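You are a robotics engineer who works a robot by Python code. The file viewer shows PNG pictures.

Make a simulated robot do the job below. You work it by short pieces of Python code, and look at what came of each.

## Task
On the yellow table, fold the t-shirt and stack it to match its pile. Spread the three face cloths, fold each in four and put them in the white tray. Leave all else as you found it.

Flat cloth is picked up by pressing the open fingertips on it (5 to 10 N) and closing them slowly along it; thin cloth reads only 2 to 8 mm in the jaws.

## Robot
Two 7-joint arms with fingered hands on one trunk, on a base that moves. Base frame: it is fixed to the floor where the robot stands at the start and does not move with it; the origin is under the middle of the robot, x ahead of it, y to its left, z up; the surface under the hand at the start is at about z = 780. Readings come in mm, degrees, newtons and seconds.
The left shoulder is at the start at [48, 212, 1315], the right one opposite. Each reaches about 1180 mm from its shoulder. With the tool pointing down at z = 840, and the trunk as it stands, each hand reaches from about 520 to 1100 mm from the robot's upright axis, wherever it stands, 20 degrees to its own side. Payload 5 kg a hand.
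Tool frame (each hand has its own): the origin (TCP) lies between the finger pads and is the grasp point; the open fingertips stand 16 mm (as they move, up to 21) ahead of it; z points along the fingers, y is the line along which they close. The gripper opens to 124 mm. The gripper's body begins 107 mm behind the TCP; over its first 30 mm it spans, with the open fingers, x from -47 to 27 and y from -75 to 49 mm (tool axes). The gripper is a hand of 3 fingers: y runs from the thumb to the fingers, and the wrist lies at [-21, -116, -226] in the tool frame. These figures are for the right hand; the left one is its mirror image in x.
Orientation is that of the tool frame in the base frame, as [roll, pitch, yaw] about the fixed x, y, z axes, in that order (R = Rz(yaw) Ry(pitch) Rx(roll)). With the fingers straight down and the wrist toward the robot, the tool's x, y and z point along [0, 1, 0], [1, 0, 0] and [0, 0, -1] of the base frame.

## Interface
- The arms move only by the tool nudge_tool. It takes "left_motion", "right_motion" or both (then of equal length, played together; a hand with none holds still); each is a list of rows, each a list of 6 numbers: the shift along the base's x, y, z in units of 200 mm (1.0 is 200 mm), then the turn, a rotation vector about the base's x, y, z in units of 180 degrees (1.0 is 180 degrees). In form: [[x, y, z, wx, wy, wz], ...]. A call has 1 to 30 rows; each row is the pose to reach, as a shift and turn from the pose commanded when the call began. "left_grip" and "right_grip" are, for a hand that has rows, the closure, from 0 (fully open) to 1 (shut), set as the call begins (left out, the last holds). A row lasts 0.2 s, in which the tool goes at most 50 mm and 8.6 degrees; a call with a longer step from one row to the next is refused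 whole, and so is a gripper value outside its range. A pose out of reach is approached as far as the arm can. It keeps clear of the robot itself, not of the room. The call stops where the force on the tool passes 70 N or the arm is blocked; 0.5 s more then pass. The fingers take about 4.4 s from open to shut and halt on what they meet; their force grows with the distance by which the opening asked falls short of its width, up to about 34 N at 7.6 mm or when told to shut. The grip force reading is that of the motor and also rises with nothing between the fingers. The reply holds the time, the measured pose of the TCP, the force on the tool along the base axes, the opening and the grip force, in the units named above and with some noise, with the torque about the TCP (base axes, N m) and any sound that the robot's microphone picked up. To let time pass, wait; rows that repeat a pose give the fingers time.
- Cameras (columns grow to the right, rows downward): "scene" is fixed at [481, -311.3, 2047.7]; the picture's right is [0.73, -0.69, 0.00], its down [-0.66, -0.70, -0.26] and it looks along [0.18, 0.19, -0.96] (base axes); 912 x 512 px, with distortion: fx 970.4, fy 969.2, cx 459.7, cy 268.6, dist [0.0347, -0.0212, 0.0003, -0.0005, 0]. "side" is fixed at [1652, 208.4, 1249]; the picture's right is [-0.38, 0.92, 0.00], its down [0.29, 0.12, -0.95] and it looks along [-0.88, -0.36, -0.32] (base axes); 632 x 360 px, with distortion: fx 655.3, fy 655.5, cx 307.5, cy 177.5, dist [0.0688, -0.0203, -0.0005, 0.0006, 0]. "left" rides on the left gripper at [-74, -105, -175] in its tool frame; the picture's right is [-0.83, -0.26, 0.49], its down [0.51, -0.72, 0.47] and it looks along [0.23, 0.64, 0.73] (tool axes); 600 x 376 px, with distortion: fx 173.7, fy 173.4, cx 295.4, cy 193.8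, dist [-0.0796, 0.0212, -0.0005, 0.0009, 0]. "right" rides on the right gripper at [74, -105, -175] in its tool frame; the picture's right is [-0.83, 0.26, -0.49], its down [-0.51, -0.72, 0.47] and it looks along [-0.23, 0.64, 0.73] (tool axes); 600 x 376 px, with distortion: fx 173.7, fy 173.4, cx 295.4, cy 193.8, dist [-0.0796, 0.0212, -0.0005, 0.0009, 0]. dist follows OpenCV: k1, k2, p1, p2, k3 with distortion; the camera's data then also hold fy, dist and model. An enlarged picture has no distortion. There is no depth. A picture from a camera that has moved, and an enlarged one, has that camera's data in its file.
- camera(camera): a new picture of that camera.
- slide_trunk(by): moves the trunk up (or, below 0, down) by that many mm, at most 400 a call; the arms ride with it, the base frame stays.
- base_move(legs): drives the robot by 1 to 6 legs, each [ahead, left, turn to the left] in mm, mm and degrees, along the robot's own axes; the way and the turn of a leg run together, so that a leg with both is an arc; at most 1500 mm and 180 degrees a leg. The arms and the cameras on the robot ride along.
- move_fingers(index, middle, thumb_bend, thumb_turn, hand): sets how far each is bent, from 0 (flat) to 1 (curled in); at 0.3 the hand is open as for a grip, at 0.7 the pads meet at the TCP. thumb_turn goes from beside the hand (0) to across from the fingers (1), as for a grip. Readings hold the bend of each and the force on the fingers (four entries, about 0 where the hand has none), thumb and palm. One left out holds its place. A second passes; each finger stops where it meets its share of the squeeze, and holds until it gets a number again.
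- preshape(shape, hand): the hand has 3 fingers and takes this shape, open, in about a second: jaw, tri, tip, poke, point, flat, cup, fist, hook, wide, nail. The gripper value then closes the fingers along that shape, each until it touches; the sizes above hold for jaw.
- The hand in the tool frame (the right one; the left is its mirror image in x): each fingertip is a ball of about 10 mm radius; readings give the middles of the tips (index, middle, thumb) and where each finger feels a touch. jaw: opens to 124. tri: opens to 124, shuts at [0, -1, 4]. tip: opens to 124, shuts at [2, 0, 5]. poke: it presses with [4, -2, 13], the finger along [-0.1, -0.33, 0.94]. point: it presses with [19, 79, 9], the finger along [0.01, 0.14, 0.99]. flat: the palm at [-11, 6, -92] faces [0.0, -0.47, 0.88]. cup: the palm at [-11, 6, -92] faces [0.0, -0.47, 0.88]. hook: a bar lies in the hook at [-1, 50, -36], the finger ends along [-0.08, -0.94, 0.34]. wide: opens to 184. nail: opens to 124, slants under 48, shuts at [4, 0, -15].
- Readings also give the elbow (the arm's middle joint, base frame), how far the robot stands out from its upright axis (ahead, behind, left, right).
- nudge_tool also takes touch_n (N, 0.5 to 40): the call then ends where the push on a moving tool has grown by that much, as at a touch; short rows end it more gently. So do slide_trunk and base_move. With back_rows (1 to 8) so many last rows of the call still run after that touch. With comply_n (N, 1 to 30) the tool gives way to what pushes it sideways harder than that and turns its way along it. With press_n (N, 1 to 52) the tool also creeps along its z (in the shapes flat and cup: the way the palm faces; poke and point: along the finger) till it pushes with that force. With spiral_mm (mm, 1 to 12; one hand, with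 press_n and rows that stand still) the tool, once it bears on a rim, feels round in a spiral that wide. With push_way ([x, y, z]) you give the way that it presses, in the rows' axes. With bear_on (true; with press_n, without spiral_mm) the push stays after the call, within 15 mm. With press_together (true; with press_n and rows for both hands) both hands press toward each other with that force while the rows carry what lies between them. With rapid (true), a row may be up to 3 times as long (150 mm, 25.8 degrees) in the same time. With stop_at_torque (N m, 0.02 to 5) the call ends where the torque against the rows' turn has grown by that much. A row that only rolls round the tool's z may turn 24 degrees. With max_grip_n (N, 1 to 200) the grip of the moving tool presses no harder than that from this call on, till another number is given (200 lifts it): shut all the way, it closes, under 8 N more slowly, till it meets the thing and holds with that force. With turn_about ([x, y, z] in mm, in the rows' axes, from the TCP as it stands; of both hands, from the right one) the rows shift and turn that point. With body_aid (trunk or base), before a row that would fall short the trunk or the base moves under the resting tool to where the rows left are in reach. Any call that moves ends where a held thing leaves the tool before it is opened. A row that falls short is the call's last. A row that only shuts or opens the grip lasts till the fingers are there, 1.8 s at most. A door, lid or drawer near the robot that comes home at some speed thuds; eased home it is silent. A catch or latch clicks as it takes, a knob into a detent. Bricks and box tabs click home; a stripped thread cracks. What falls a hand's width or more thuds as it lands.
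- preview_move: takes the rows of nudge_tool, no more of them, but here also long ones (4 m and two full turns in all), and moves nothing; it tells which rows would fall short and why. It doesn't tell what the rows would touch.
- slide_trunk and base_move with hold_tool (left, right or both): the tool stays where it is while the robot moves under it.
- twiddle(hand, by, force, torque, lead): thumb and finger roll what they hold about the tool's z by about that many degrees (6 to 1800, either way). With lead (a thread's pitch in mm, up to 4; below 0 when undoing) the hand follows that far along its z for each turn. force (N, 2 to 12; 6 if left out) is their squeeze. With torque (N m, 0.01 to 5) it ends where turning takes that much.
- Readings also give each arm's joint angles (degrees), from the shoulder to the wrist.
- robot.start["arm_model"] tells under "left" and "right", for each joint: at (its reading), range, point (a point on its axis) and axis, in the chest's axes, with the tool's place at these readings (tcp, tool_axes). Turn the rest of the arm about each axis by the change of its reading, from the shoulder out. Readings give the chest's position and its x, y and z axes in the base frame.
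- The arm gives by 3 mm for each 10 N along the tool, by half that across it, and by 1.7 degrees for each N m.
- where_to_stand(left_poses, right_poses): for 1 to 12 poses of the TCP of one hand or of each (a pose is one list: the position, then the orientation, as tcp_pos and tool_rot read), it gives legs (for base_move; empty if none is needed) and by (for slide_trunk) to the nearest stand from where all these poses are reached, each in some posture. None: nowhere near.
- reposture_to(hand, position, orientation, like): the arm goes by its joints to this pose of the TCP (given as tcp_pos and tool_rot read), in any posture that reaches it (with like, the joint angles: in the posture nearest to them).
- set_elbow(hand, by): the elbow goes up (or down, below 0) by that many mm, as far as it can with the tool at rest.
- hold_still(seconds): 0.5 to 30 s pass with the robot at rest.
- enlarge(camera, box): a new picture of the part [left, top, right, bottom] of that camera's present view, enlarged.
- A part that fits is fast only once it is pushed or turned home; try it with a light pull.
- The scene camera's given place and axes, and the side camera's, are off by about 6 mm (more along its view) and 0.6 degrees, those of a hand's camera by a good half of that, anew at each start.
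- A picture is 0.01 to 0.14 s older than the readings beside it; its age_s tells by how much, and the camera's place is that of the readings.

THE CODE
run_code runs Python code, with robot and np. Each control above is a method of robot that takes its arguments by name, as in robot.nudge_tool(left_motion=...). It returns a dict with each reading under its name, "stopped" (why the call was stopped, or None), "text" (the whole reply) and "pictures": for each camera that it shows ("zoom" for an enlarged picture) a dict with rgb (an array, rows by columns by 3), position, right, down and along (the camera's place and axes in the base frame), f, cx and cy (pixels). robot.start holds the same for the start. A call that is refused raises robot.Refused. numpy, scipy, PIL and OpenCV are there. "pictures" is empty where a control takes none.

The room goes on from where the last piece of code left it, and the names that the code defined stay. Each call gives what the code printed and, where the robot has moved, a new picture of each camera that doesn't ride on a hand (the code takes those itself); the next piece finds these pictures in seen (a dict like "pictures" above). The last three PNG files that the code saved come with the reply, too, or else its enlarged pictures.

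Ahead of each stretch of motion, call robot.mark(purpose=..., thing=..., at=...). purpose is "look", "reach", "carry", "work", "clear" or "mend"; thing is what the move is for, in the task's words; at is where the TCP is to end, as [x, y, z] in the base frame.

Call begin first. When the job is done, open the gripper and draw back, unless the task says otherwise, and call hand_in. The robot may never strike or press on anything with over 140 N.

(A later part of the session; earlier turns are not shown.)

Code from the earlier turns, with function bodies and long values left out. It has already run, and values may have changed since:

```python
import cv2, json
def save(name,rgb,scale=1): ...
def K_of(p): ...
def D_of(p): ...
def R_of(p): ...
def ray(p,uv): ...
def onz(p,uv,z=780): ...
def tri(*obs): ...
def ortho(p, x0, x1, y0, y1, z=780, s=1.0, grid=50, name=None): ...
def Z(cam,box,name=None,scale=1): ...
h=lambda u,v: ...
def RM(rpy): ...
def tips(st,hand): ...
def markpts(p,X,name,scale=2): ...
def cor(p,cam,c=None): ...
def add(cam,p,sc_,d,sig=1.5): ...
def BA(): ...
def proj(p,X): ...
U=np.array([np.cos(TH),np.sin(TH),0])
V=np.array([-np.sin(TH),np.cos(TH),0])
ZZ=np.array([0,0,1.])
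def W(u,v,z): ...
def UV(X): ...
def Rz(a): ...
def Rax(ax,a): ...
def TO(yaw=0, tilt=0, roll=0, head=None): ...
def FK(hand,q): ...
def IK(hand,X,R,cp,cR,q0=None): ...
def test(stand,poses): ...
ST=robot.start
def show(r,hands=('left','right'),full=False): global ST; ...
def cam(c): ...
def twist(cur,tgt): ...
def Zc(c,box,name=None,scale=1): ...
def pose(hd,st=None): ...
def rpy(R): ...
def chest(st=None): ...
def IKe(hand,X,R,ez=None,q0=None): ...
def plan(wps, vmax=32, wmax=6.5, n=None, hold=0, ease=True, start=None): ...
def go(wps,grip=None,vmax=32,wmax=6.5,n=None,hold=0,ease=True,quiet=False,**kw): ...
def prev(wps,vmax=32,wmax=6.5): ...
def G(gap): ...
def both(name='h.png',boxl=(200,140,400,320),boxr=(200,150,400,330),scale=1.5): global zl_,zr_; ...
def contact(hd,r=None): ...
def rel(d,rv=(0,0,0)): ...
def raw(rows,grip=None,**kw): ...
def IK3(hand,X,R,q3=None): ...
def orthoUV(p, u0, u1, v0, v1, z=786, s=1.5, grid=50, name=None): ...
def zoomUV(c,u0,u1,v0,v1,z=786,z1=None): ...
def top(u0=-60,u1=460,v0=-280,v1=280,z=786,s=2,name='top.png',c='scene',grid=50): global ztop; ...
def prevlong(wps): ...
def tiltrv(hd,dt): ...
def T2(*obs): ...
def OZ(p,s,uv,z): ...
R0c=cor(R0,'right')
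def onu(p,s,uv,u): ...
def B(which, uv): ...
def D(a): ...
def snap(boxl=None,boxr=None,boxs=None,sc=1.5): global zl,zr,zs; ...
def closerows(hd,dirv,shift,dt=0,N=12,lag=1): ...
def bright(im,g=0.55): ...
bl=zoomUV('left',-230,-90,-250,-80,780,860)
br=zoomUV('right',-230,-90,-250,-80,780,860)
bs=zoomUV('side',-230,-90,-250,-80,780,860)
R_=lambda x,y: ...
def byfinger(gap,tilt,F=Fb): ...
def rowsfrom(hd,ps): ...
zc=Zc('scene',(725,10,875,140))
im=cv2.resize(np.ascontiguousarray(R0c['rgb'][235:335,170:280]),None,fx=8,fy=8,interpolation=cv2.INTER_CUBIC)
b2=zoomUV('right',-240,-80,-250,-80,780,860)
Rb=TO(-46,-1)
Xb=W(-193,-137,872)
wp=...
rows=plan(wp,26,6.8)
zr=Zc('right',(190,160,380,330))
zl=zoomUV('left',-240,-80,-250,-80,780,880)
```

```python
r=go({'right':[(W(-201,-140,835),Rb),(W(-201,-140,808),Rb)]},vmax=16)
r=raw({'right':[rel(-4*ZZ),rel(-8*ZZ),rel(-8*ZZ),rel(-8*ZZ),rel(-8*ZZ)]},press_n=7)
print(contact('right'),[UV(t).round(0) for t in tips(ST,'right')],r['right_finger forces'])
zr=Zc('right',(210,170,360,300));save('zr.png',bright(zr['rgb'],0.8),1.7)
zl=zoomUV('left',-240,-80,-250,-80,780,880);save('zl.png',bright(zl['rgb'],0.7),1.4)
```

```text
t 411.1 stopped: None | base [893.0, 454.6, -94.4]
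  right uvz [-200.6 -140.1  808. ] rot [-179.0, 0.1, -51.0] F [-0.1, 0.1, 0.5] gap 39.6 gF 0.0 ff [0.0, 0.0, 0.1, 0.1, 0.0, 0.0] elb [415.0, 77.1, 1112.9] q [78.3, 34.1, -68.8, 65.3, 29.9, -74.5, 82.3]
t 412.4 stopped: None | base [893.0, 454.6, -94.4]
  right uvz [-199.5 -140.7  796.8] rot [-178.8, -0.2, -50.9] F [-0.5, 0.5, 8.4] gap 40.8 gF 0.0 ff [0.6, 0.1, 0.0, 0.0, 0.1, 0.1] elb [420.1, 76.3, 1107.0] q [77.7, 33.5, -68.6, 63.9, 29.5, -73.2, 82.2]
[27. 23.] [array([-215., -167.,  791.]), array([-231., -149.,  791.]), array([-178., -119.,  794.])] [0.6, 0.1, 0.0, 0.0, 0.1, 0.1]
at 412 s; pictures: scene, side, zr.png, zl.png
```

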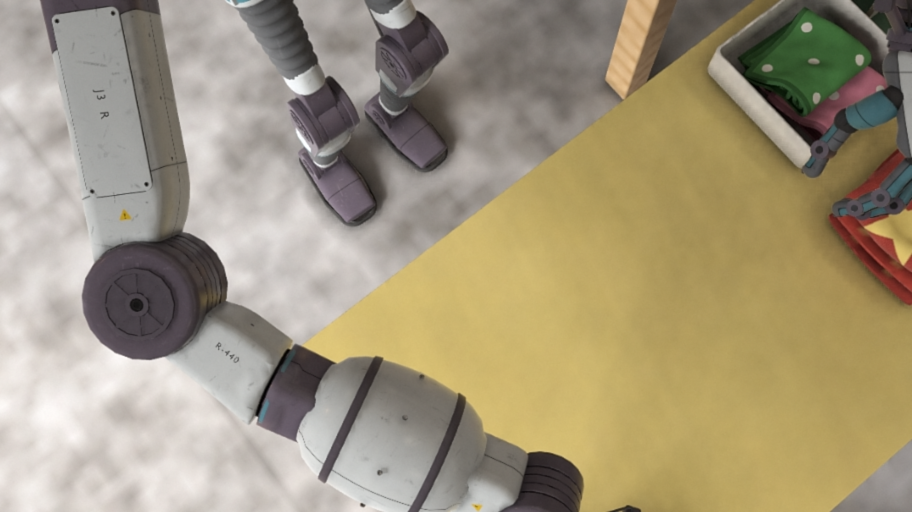

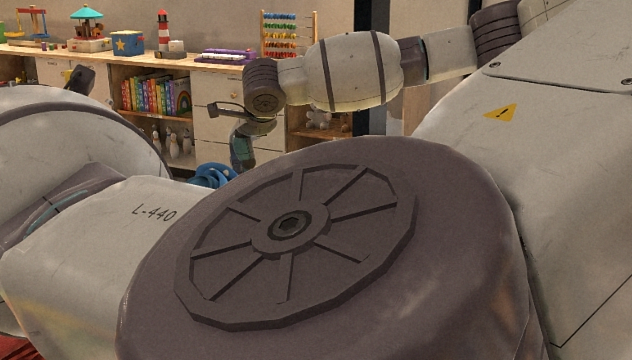

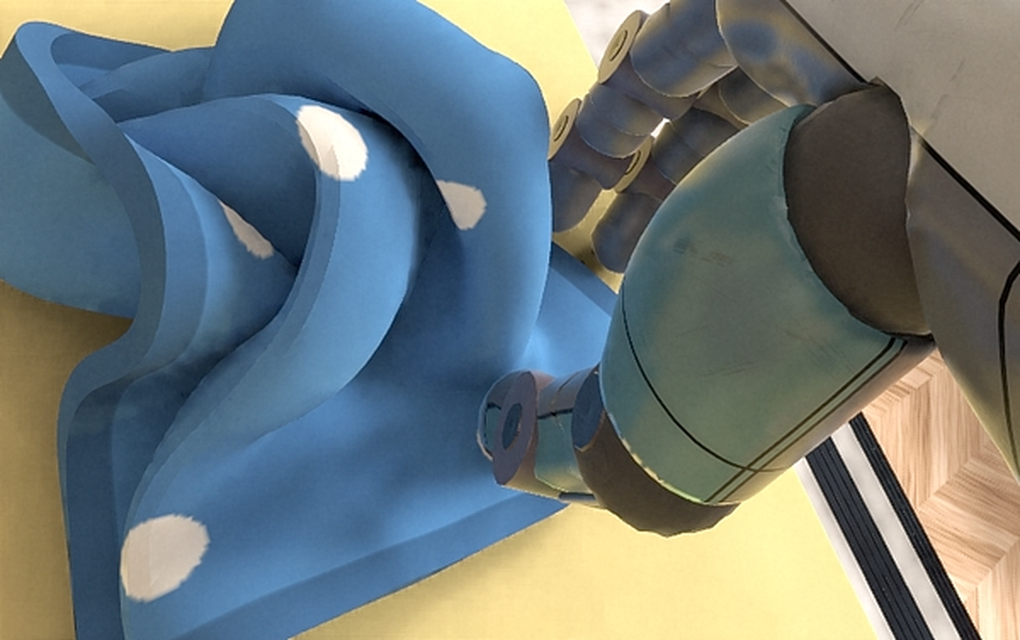

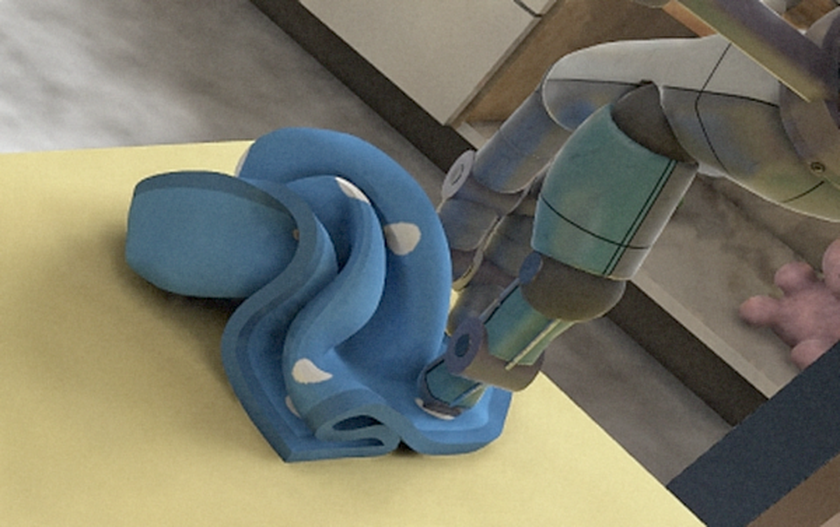

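```python
import time
top(-262,420,-275,305,780,1.4)
```

```text
<lambda> (x, y)
at 412 s; pictures: top.png
```

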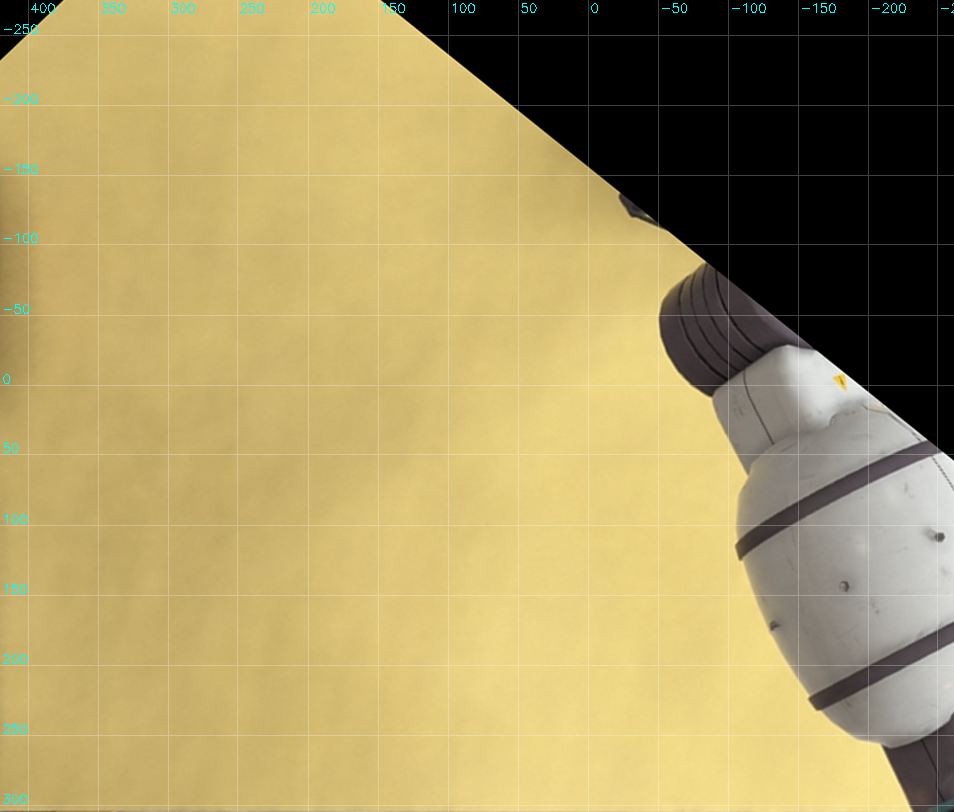

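```python
pr=cam('right');pl=cam('left');ps=cam('scene')
save('a.png',np.vstack([pr['rgb'],pl['rgb']]),1.5)
zr=Zc('right',(170,130,400,340),'zr.png',1.5)
save('s.png',ps['rgb'])
show(ST)
```

```text
t 412.4 stopped: None | base [893.0, 454.6, -94.4]
  left uvz [375.3  15.5 959.5] rot [-179.9, 45.1, -10.0] F [-0.7, 0.0, -0.7] gap 36.4 gF 0.0 ff [0.0, 0.1, 0.1, 0.0, 0.1, 0.0] elb [1480.0, 153.1, 1128.9] q [62.3, 58.2, -51.3, 95.0, 94.5, -37.9, 25.3]
  right uvz [-199.5 -140.7  796.8] rot [-178.8, -0.2, -50.9] F [-0.5, 0.5, 8.4] gap 40.8 gF 0.0 ff [0.6, 0.1, 0.0, 0.0, 0.1, 0.1] elb [420.1, 76.3, 1107.0] q [77.7, 33.5, -68.6, 63.9, 29.5, -73.2, 82.2]
at 412 s; pictures: a.png, zr.png, s.png
```

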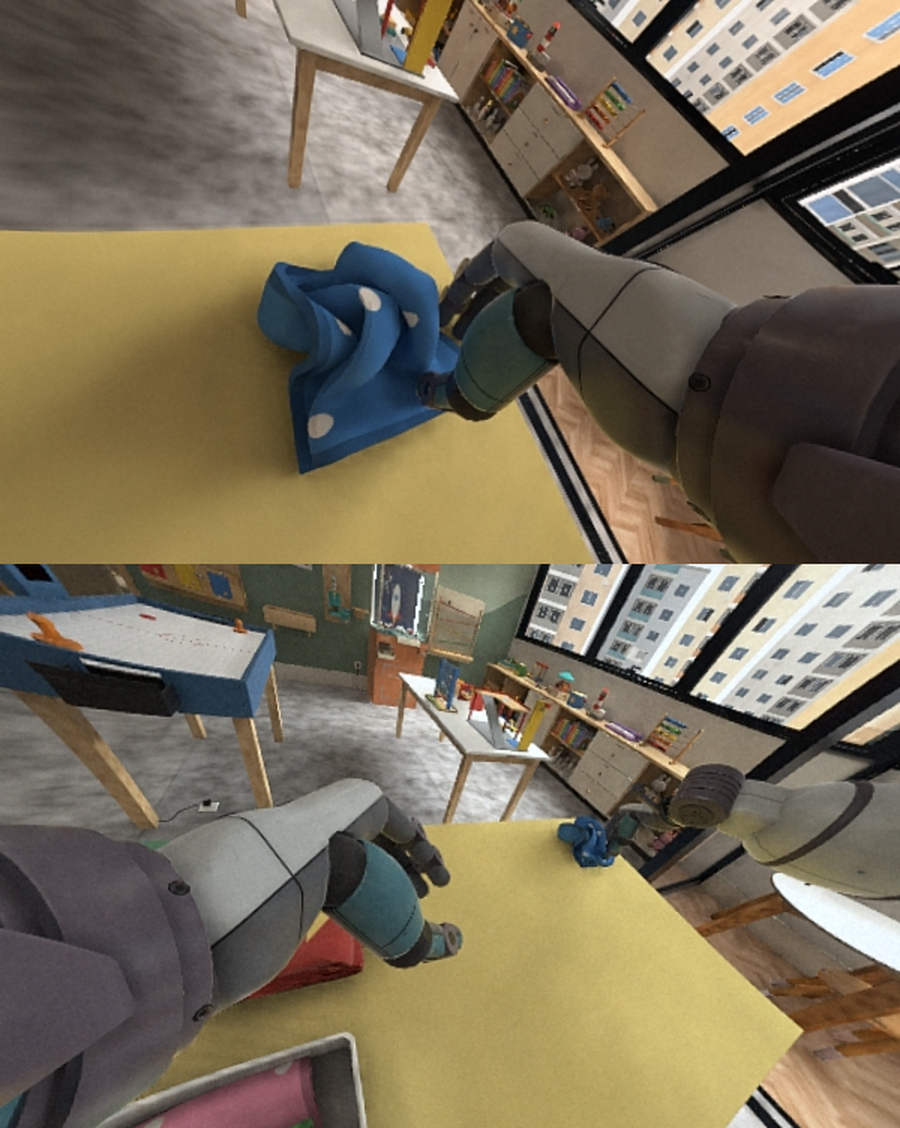

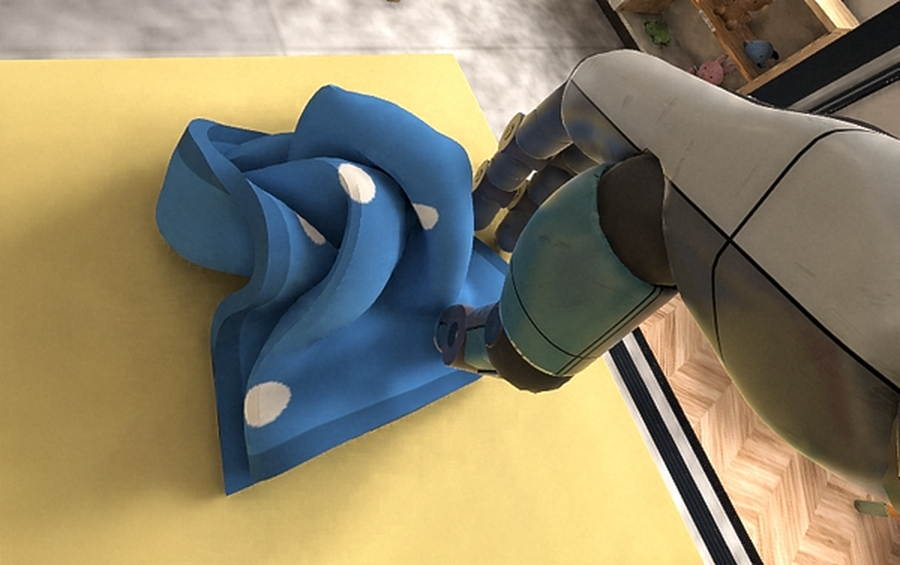

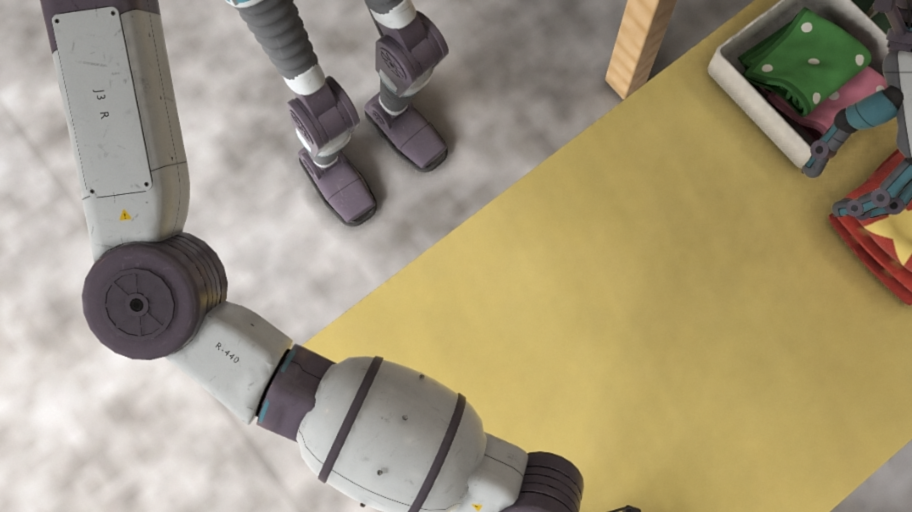

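```python
r=raw({'right':closerows('right',0.72*U+0.69*V,19,-1.5,11)},grip={'right':1},press_n=7)
contact('right')
zr=Zc('right',(200,150,400,330),'zr.png',1.5)
```

```text
t 415.1 stopped: None | base [893.0, 454.6, -94.4]
  right uvz [-185.8 -127.4  796.8] rot [-177.6, 0.0, -50.8] F [-0.1, 1.0, 6.9] gap 0.0 gF 33.9 ff [0.0, 0.0, 0.1, 0.1, 0.1, 0.0] elb [416.0, 80.9, 1104.1] q [76.9, 33.9, -68.1, 66.6, 30.1, -75.3, 82.8]
at 415 s; pictures: scene, side, zr.png
```

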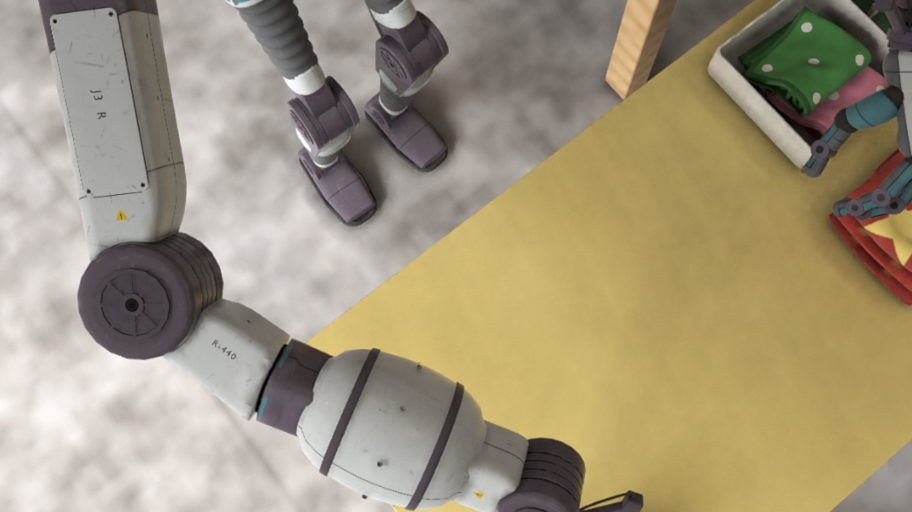

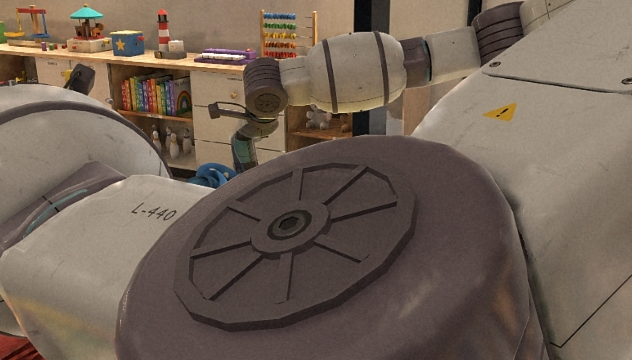

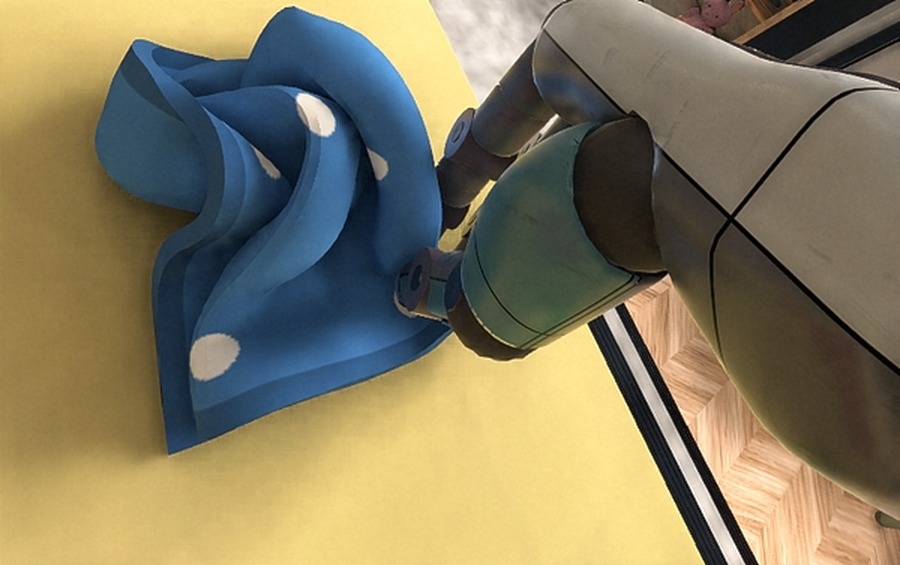

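```python
robot.mark(purpose='carry',thing='blue face cloth, lifted by a corner to spread it',at=W(60,0,1105).tolist())
X,R=pose('right')
r=go({'right':[(W(-184,-125,820),TO(-46,-2)),(W(-176,-116,870),TO(-43,0))]},vmax=18)
zr=Zc('right',(160,130,420,370),'zr.png',1.5)
pl=zoomUV('left',-280,-60,-260,-40,780,900);save('zl.png',pl['rgb'],1.3)
```

```text
t 417.1 stopped: None | base [893.0, 454.6, -94.4]
  right uvz [-176.5 -115.2  867.1] rot [-180.0, 0.0, -47.9] F [-0.3, 0.2, 0.1] gap 0.0 gF 34.4 ff [0.1, 0.1, 0.0, 0.0, 0.0, 0.1] elb [387.9, 90.1, 1127.0] q [79.3, 38.0, -67.7, 77.0, 30.1, -81.0, 82.3]
at 418 s; pictures: scene, side, zr.png, zl.png
```

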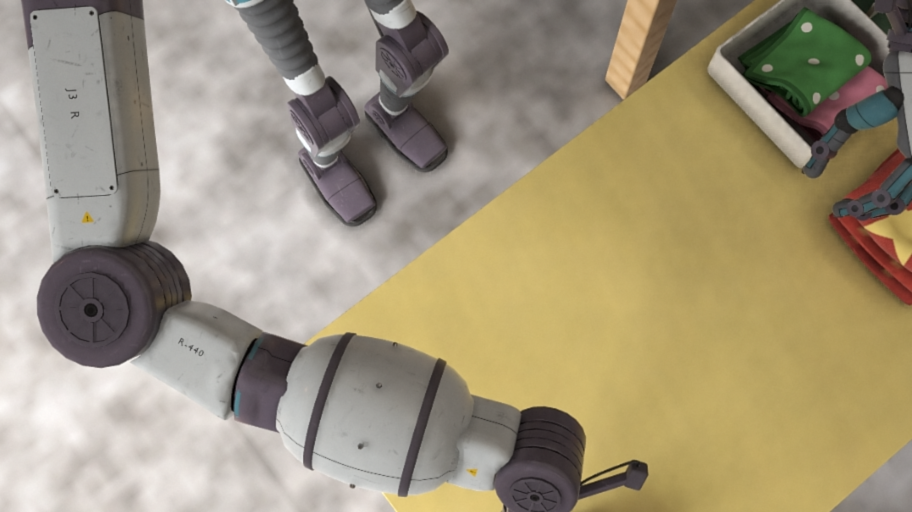

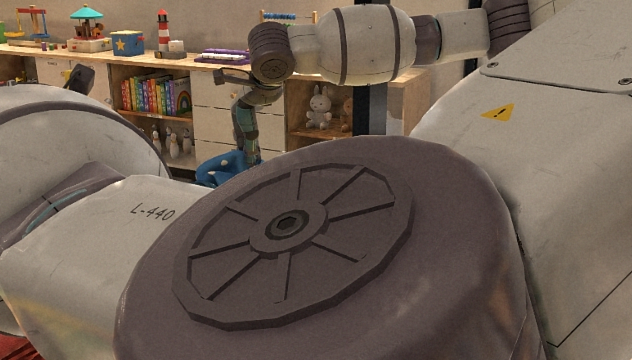

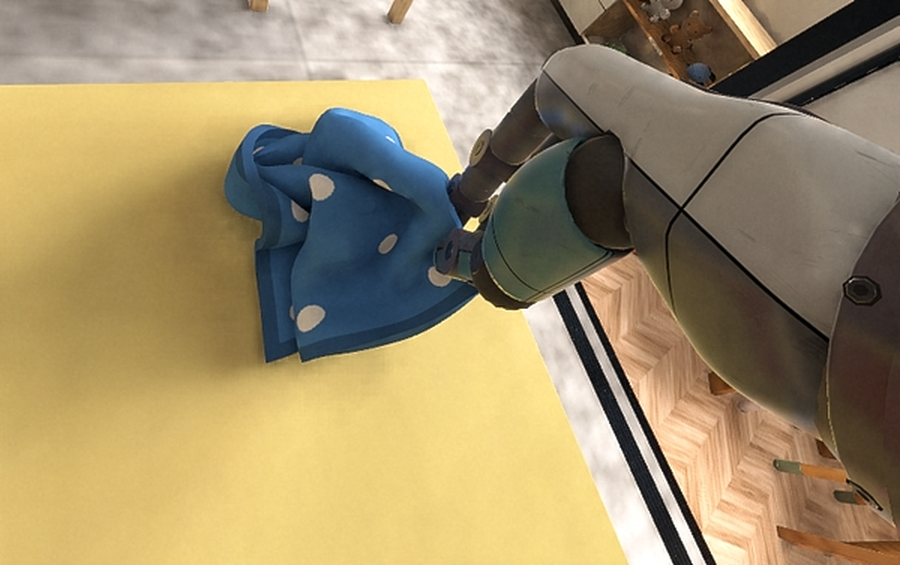

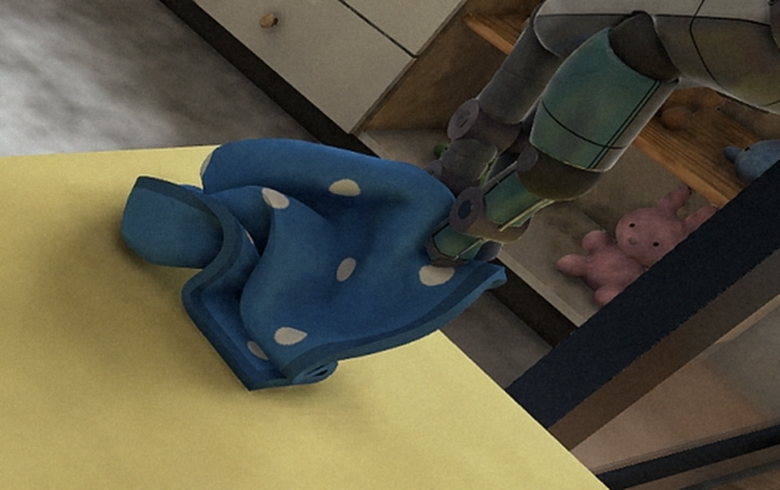

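```python
wp={'right':[(W(-150,-105,960),TO(-36,2)),(W(-90,-75,1075),TO(-22,6)),(W(0,-30,1125),TO(-8,8)),(W(80,10,1122),TO(0,8))]}
prev(wp,30)
```

```text
17 rows: every row is in reach
right fingertips at the last pose, as now bent (base frame): [[786.0, -304.0, 1116.0], [762.0, -295.0, 1117.0], [779.0, -284.0, 1117.0]]
at 422 s; pictures: scene, side
```

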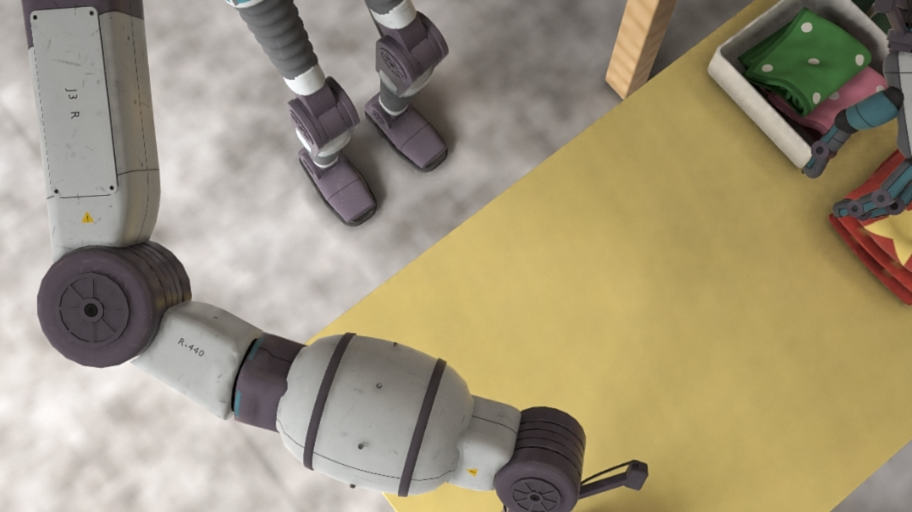

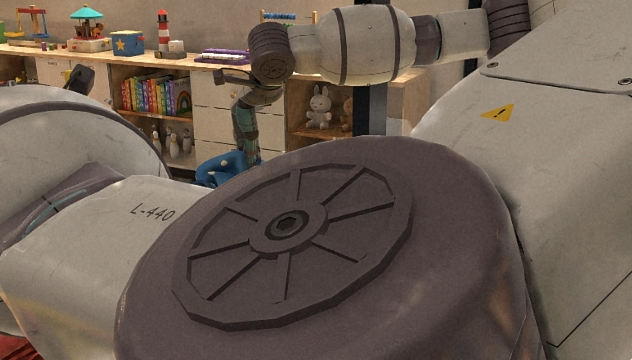

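```python
r=go(wp,vmax=30)
pl=zoomUV('left',-80,220,-130,150,780,1150);save('zl.png',bright(pl['rgb'],0.7),1.5)
zr=Zc('right',(170,150,430,376),'zr.png',1.5)
ps=zoomUV('scene',-60,220,-130,150,780,1130);save('zs.png',ps['rgb'],1.3)
```

```text
t 429.3 stopped: None | base [893.0, 454.6, -94.4]
  right uvz [  80.4    9.8 1121.2] rot [172.0, 0.2, -5.2] F [-0.2, -0.1, 0.1] gap 0.0 gF 33.6 ff [0.0, 0.1, 0.0, 0.1, 0.0, 0.1] elb [394.8, 51.0, 1206.9] q [91.7, 36.5, -66.7, 111.8, 38.8, -89.8, 65.5]
at 430 s; pictures: scene, side, zl.png, zr.png, zs.png
```

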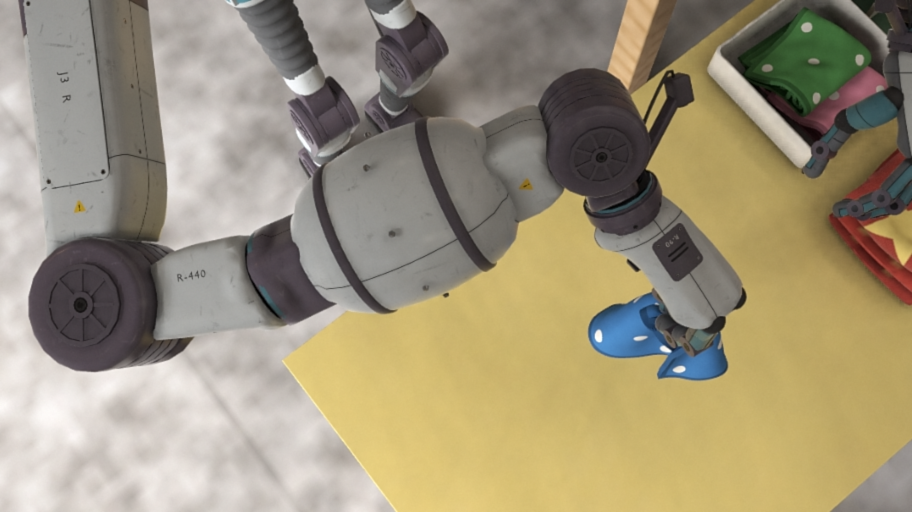

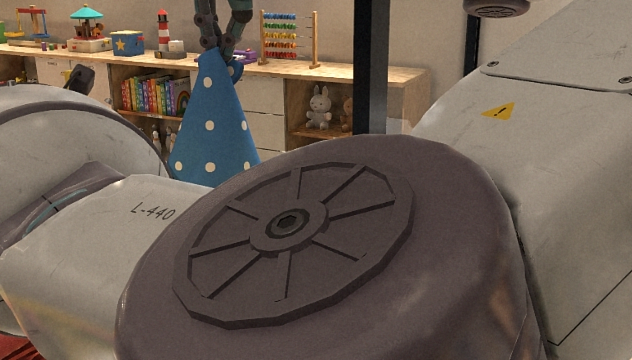

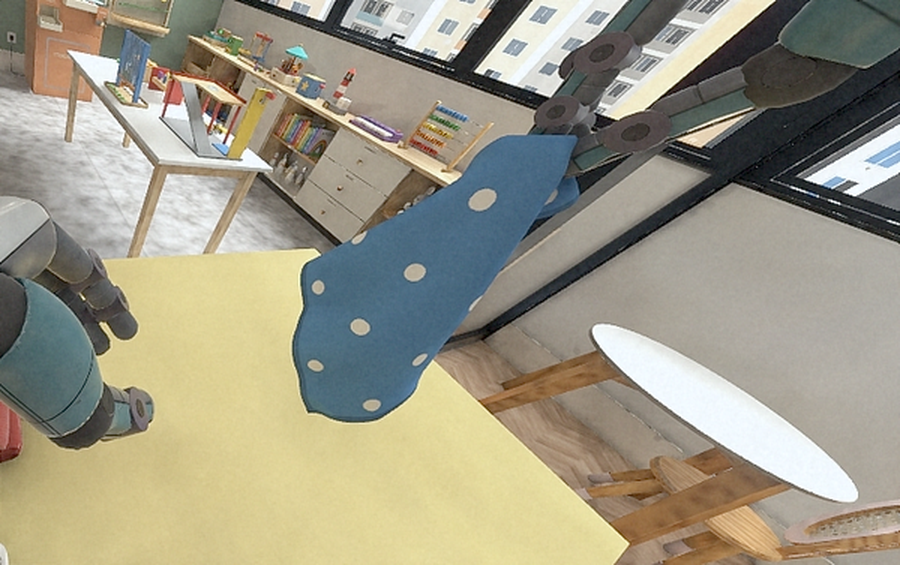

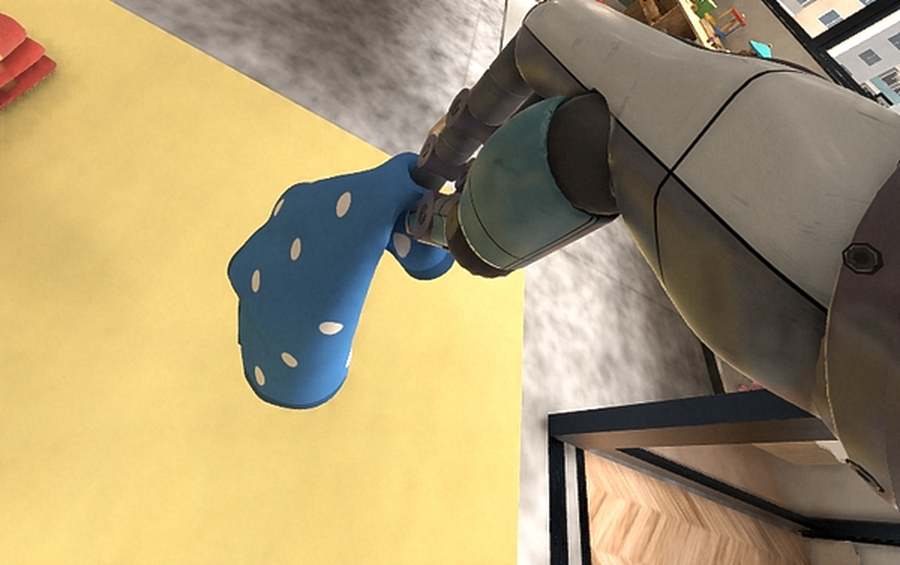

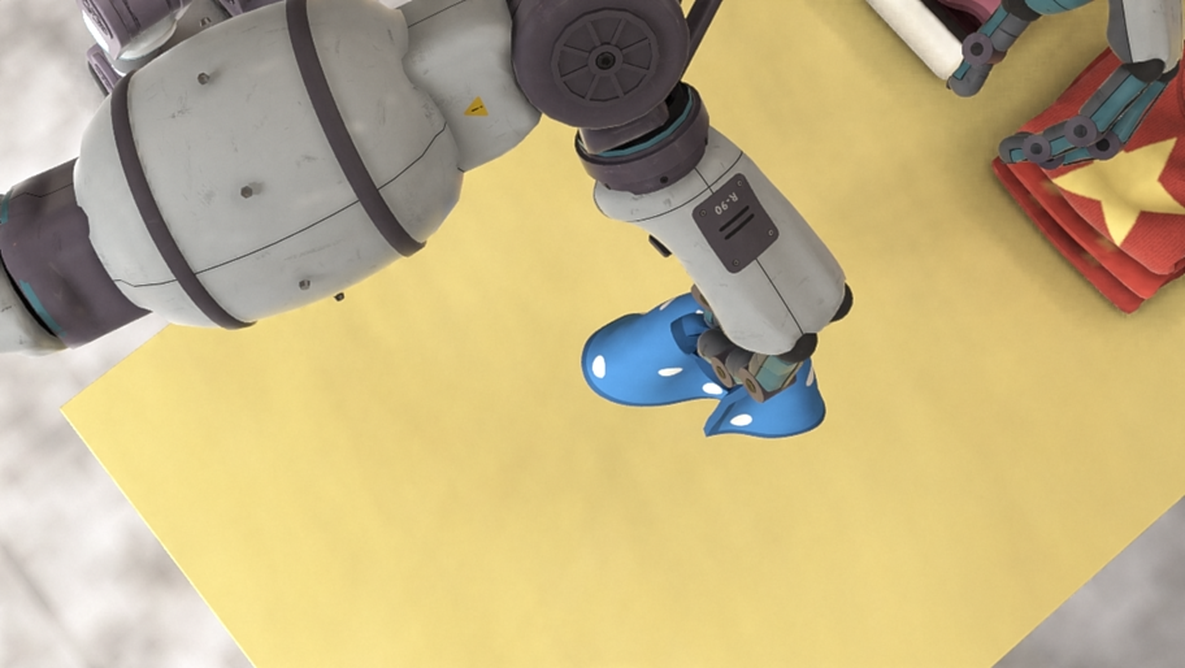

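```python
zs_=Zc('scene',(575,275,755,395),'zs.png',1.3)
zl=zoomUV('left',0,160,-60,100,800,1140);save('zl.png',bright(zl['rgb'],0.7),1.5)
zd=Zc('side',(150,20,290,200),'zd.png',1.5)
print(zs_['rgb'].shape,zl['rgb'].shape,zd['rgb'].shape)
for nm,p in (('scene',zs_),('left',zl),('side',zd)): print(nm,UV(p['position']).round(0))
print(tips(ST,'right'))
```

```text
(514, 912, 3) (377, 600, 3) (357, 632, 3)
scene [-215.  -30. 2050.]
left [ 457.  119. 1141.]
side [ 906.  588. 1251.]
[[ 787.  -305.8 1117.1]
 [ 763.8 -294.  1117.6]
 [ 781.2 -284.5 1116.5]]
at 435 s; pictures: zs.png, zl.png, zd.png
```

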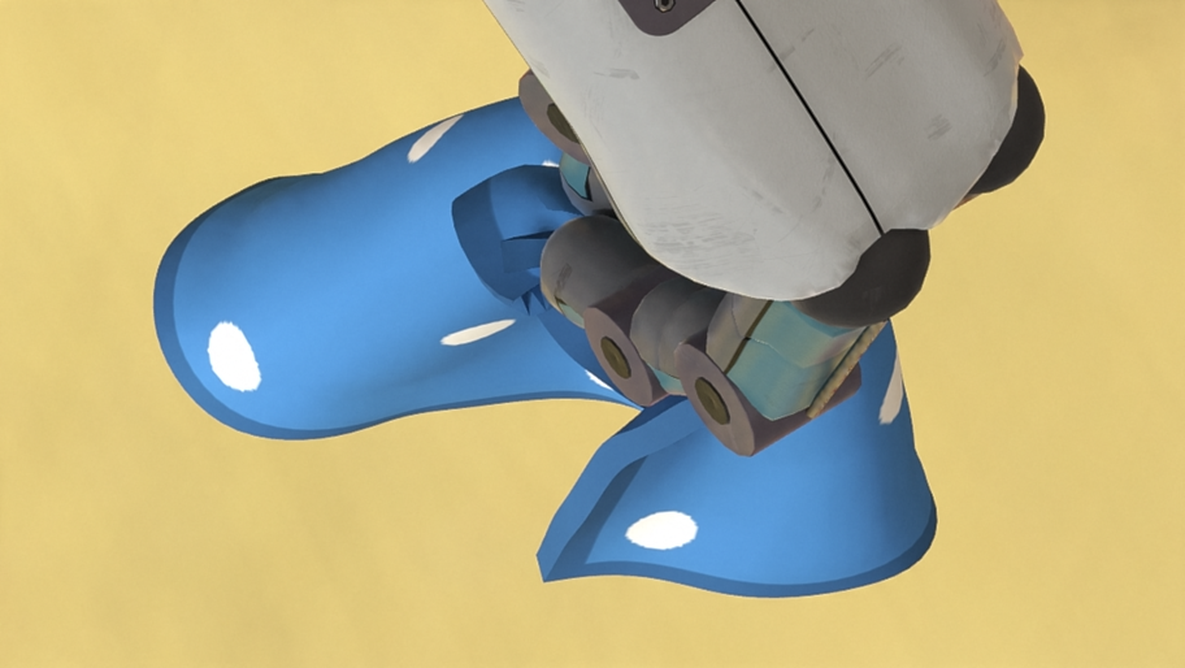

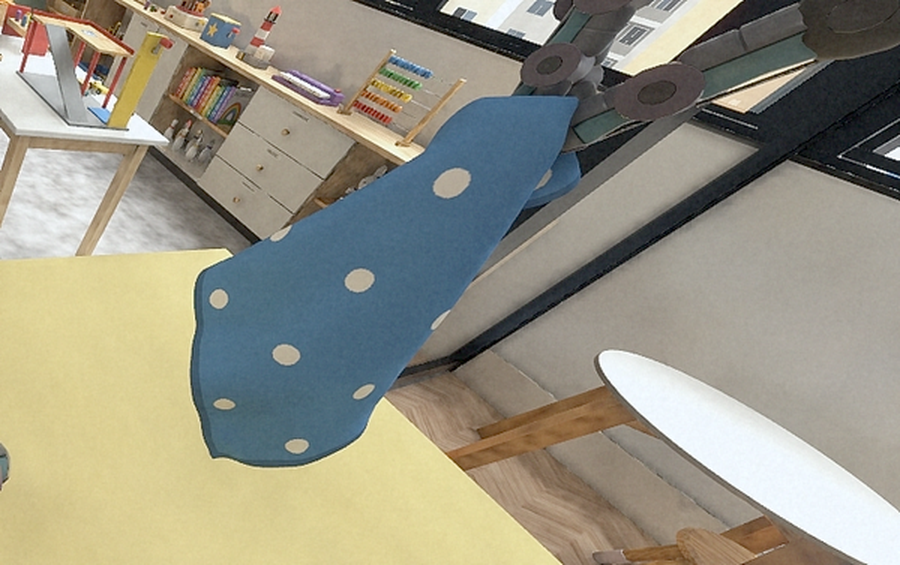

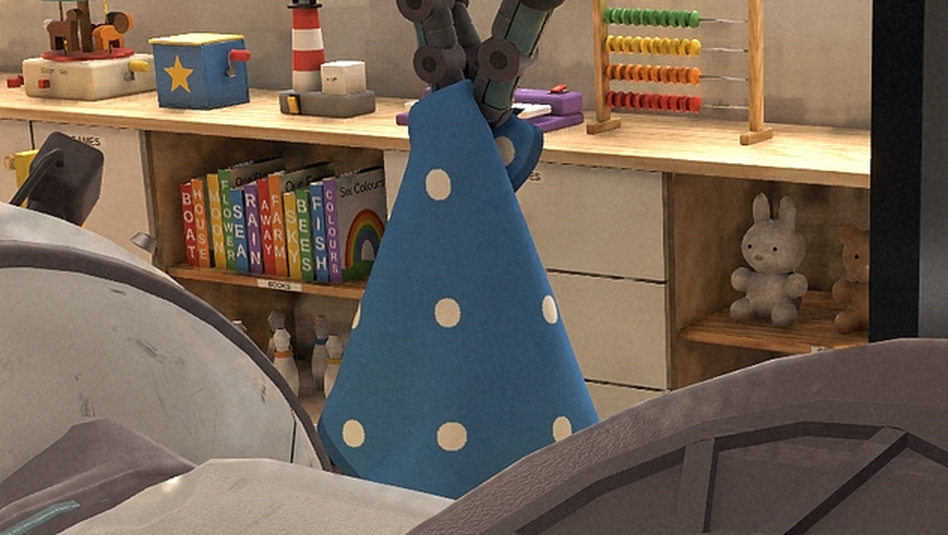

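```python
for z in (900,930,960): print(z,OZ(zs_,1.3,(545,580),z),OZ(zs_,1.3,(662,530),z),OZ(zs_,1.3,(930,520),z-30),OZ(zs_,1.3,(155,300),z-20))
print([ (j['range']) for j in robot.start['arm_model']['right']['joints']] if 'joints' in robot.start['arm_model']['right'] else robot.start['arm_model']['right'])
print(T2((zl,1.5,(451,183)),(zd,1.5,(438,184))),T2((zl,1.5,(359,280)),(zd,1.5,(447,312))),T2((zl,1.5,(286,354)),(zd,1.5,(451,436))),T2((zl,1.5,(219,298)),(zd,1.5,(353,433))))
```

```text
900 [ 75. -25. 900.] [102. -33. 900.] [157. -68. 870.] [ 55.  76. 880.]
930 [ 67. -25. 930.] [ 93. -32. 930.] [148. -67. 900.] [ 48.  73. 910.]
960 [ 60. -25. 960.] [ 85. -32. 960.] [138. -66. 930.] [ 41.  70. 940.]
{'at': [10.89, 87.11, 0.38, 122.49, 60.23, -54.65, 40.77], 'range': [[-66.0, 170.0], [-23.0, 147.0], [-147.0, 147.0], [2.0, 144.0], [-164.0, 164.0], [-115.0, 115.0], [-172.0, 172.0]], 'point': [[20.0, -128.0, 0.0], [20.0, -211.7, 0.0], [21.4, -355.1, -7.1], [59.8, -689.5, -16.7], [195.1, -644.0, 12.6], [442.0, -483.0, 70.2], [487.7, -482.7, 39.5]], 'axis': [[0.0, -1.0, 0.0], [-0.982, 0.0, -0.1889], [0.0095, -0.9987, -0.0495], [-0.1953, -0.0505, 0.9794], [0.822, 0.5363, 0.1915], [0.3674, -0.7564, 0.5412], [0.8305, 0.0048, -0.557]], 'slides': [False, False, False, False, False, False, False], 'tcp': [625.2, -460.5, -104.8], 'tool_axes': [[-0.0048, 1.0, 0.0015], [0.9446, 0.0041, 0.3281], [0.3281, 0.003, -0.9447]]}
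(array([ 113.,    8., 1080.]), [1.1, 1.1]) (array([ 121.,   15., 1017.]), [0.6, 0.6]) (array([134.,  22., 956.]), [0.3, 0.3]) (array([133., -41., 948.]), [0.1, 0.1])
at 435 s; pictures: none, as the robot has not moved
```

```python
IK3('right',W(150,-40,1122),TO(-40,8))
for yaw,roll in ((-75,60),(-85,60),(-70,50),(-75,70)):
    IK3('left',W(125,-45,930),TO(yaw,0,roll))
IK3('left',W(105,55,990),TO(-75,0,60))
IK3('left',W(88,115,1034),TO(-90,0,10));IK3('right',W(88,-100,1034),TO(90,0,0))
print(UV(chest()[0]))
wp={'right':[(W(95,-2,1122),TO(-9,8)),(W(125,-22,1122),TO(-26,8)),(W(150,-40,1122),TO(-40,8))],
    'left':[(W(335,95,985),TO(-25,0,-15)),(W(225,125,1000),TO(-55,0,28)),(W(112,70,1000),TO(-75,0,58))]}
rows=plan(wp,32,6.5);print(len(rows['left']))
r=robot.preview_move(left_motion=rows['left'],right_motion=rows['right']);print(r['text'])
```

```text
right err 0.0 q [  98.   16.  -73.   90.   33. -115.   96.] elbow [-172.  252. 1233.] bulge [  60.  155. 1289.] wrist [ 228.   86. 1329.]
left  err 0.0 q [ 56.  25. -51. 103.   9. -48. -33.] elbow [524. 438. 969.] bulge [ 330.  279. 1022.] wrist [ 189.  163. 1061.]
left  err 0.0 q [ 57.  28. -51. 102.  24. -40. -46.] elbow [551. 439. 984.] bulge [ 361.  271. 1029.] wrist [ 224.  149. 1061.]
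left  err 0.0 q [ 59.  23. -51. 101.  15. -56. -28.] elbow [513. 415. 983.] bulge [ 320.  258. 1046.] wrist [ 180.  144. 1091.]
left  err 0.0 q [ 52.  24. -51. 103.  -5. -42. -31.] elbow [520. 461. 949.] bulge [325. 300. 995.] wrist [ 184.  183. 1027.]
left  err 0.0 q [ 53.  26. -51. 120.   5. -62. -30.] elbow [531. 459. 957.] bulge [ 321.  345. 1052.] wrist [ 169.  263. 1121.]
left  err 0.0 q [ 74.  27. -51. 107.  73. -79. -30.] elbow [ 546.  351. 1080.] bulge [ 347.  225. 1184.] wrist [ 204.  133. 1260.]
right err 0.0 q [ 95.  23. -67.  58. 101. -78. -60.] elbow [-229.  271. 1216.] bulge [-112.   44. 1241.] wrist [ -28. -121. 1259.]
[ 134.5  736.  1321.5]
22
every row is in reach
left fingertips at the last pose, as now bent (base frame): [[787.0, -244.0, 991.0], [790.0, -257.0, 1011.0], [844.0, -237.0, 999.0]]
right fingertips at the last pose, as now bent (base frame): [[844.0, -364.0, 1117.0], [833.0, -340.0, 1119.0], [853.0, -344.0, 1117.0]]
at 435 s; pictures: scene, side
```

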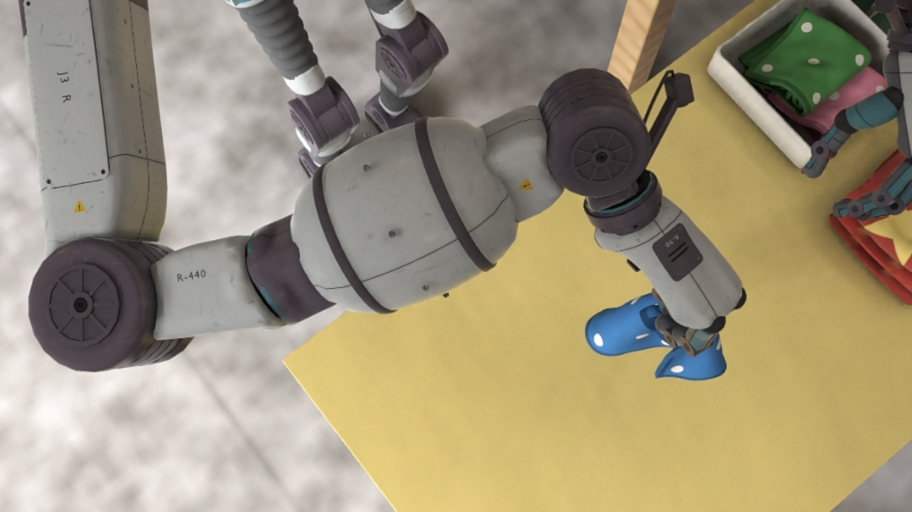

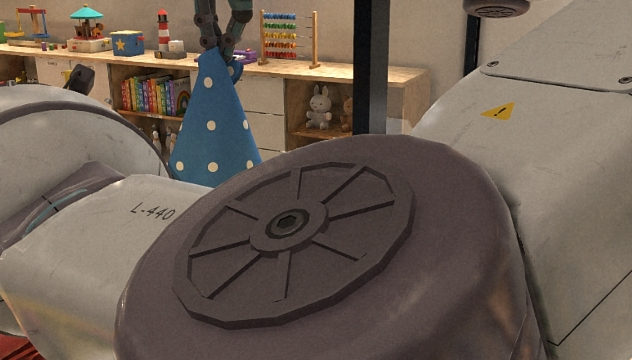

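```python
robot.mark(purpose='reach',thing='blue face cloth, the corner next to the held one',at=W(105,-55,930).tolist())
wp={'right':[(W(90,-4,1122),TO(-9,8)),(W(106,-26,1122),TO(-25,8)),(W(120,-45,1122),TO(-38,8))],
    'left':[(W(330,92,985),TO(-25,0,-15)),(W(208,118,1000),TO(-55,0,28)),(W(82,62,998),TO(-75,0,58))]}
r=go(wp,grip={'left':G(38)},vmax=32,wmax=6.5)
ps=zoomUV('scene',10,210,-140,70,900,1000);save('zs.png',ps['rgb'],1.3)
zl=zoomUV('left',40,170,-110,20,840,1060);save('zl.png',bright(zl['rgb'],0.7),1.5)
zr=Zc('right',(170,150,430,376),'zr.png',1.5)
```

```text
t 439.5 stopped: None | base [893.0, 454.6, -94.4]
  right uvz [ 119.   -45.1 1122.5] rot [172.0, -0.2, -42.8] F [-0.6, 0.0, -0.1] gap 0.0 gF 34.1 ff [0.0, 0.0, 0.1, 0.1, 0.1, 0.0] elb [525.0, -22.0, 1209.8] q [94.6, 18.9, -68.6, 92.9, 28.8, -114.2, 90.3]
  left uvz [ 81.3  62.5 998.6] rot [-179.8, -58.1, -79.9] F [0.3, 0.6, -0.8] gap 38.4 gF 0.1 ff [0.1, 0.1, 0.0, 0.0, 0.0, 0.0] elb [1305.9, -3.0, 1122.0] q [81.4, 33.1, -83.0, 119.6, 6.3, -62.6, 1.5]
at 440 s; pictures: scene, side, zs.png, zl.png, zr.png
```

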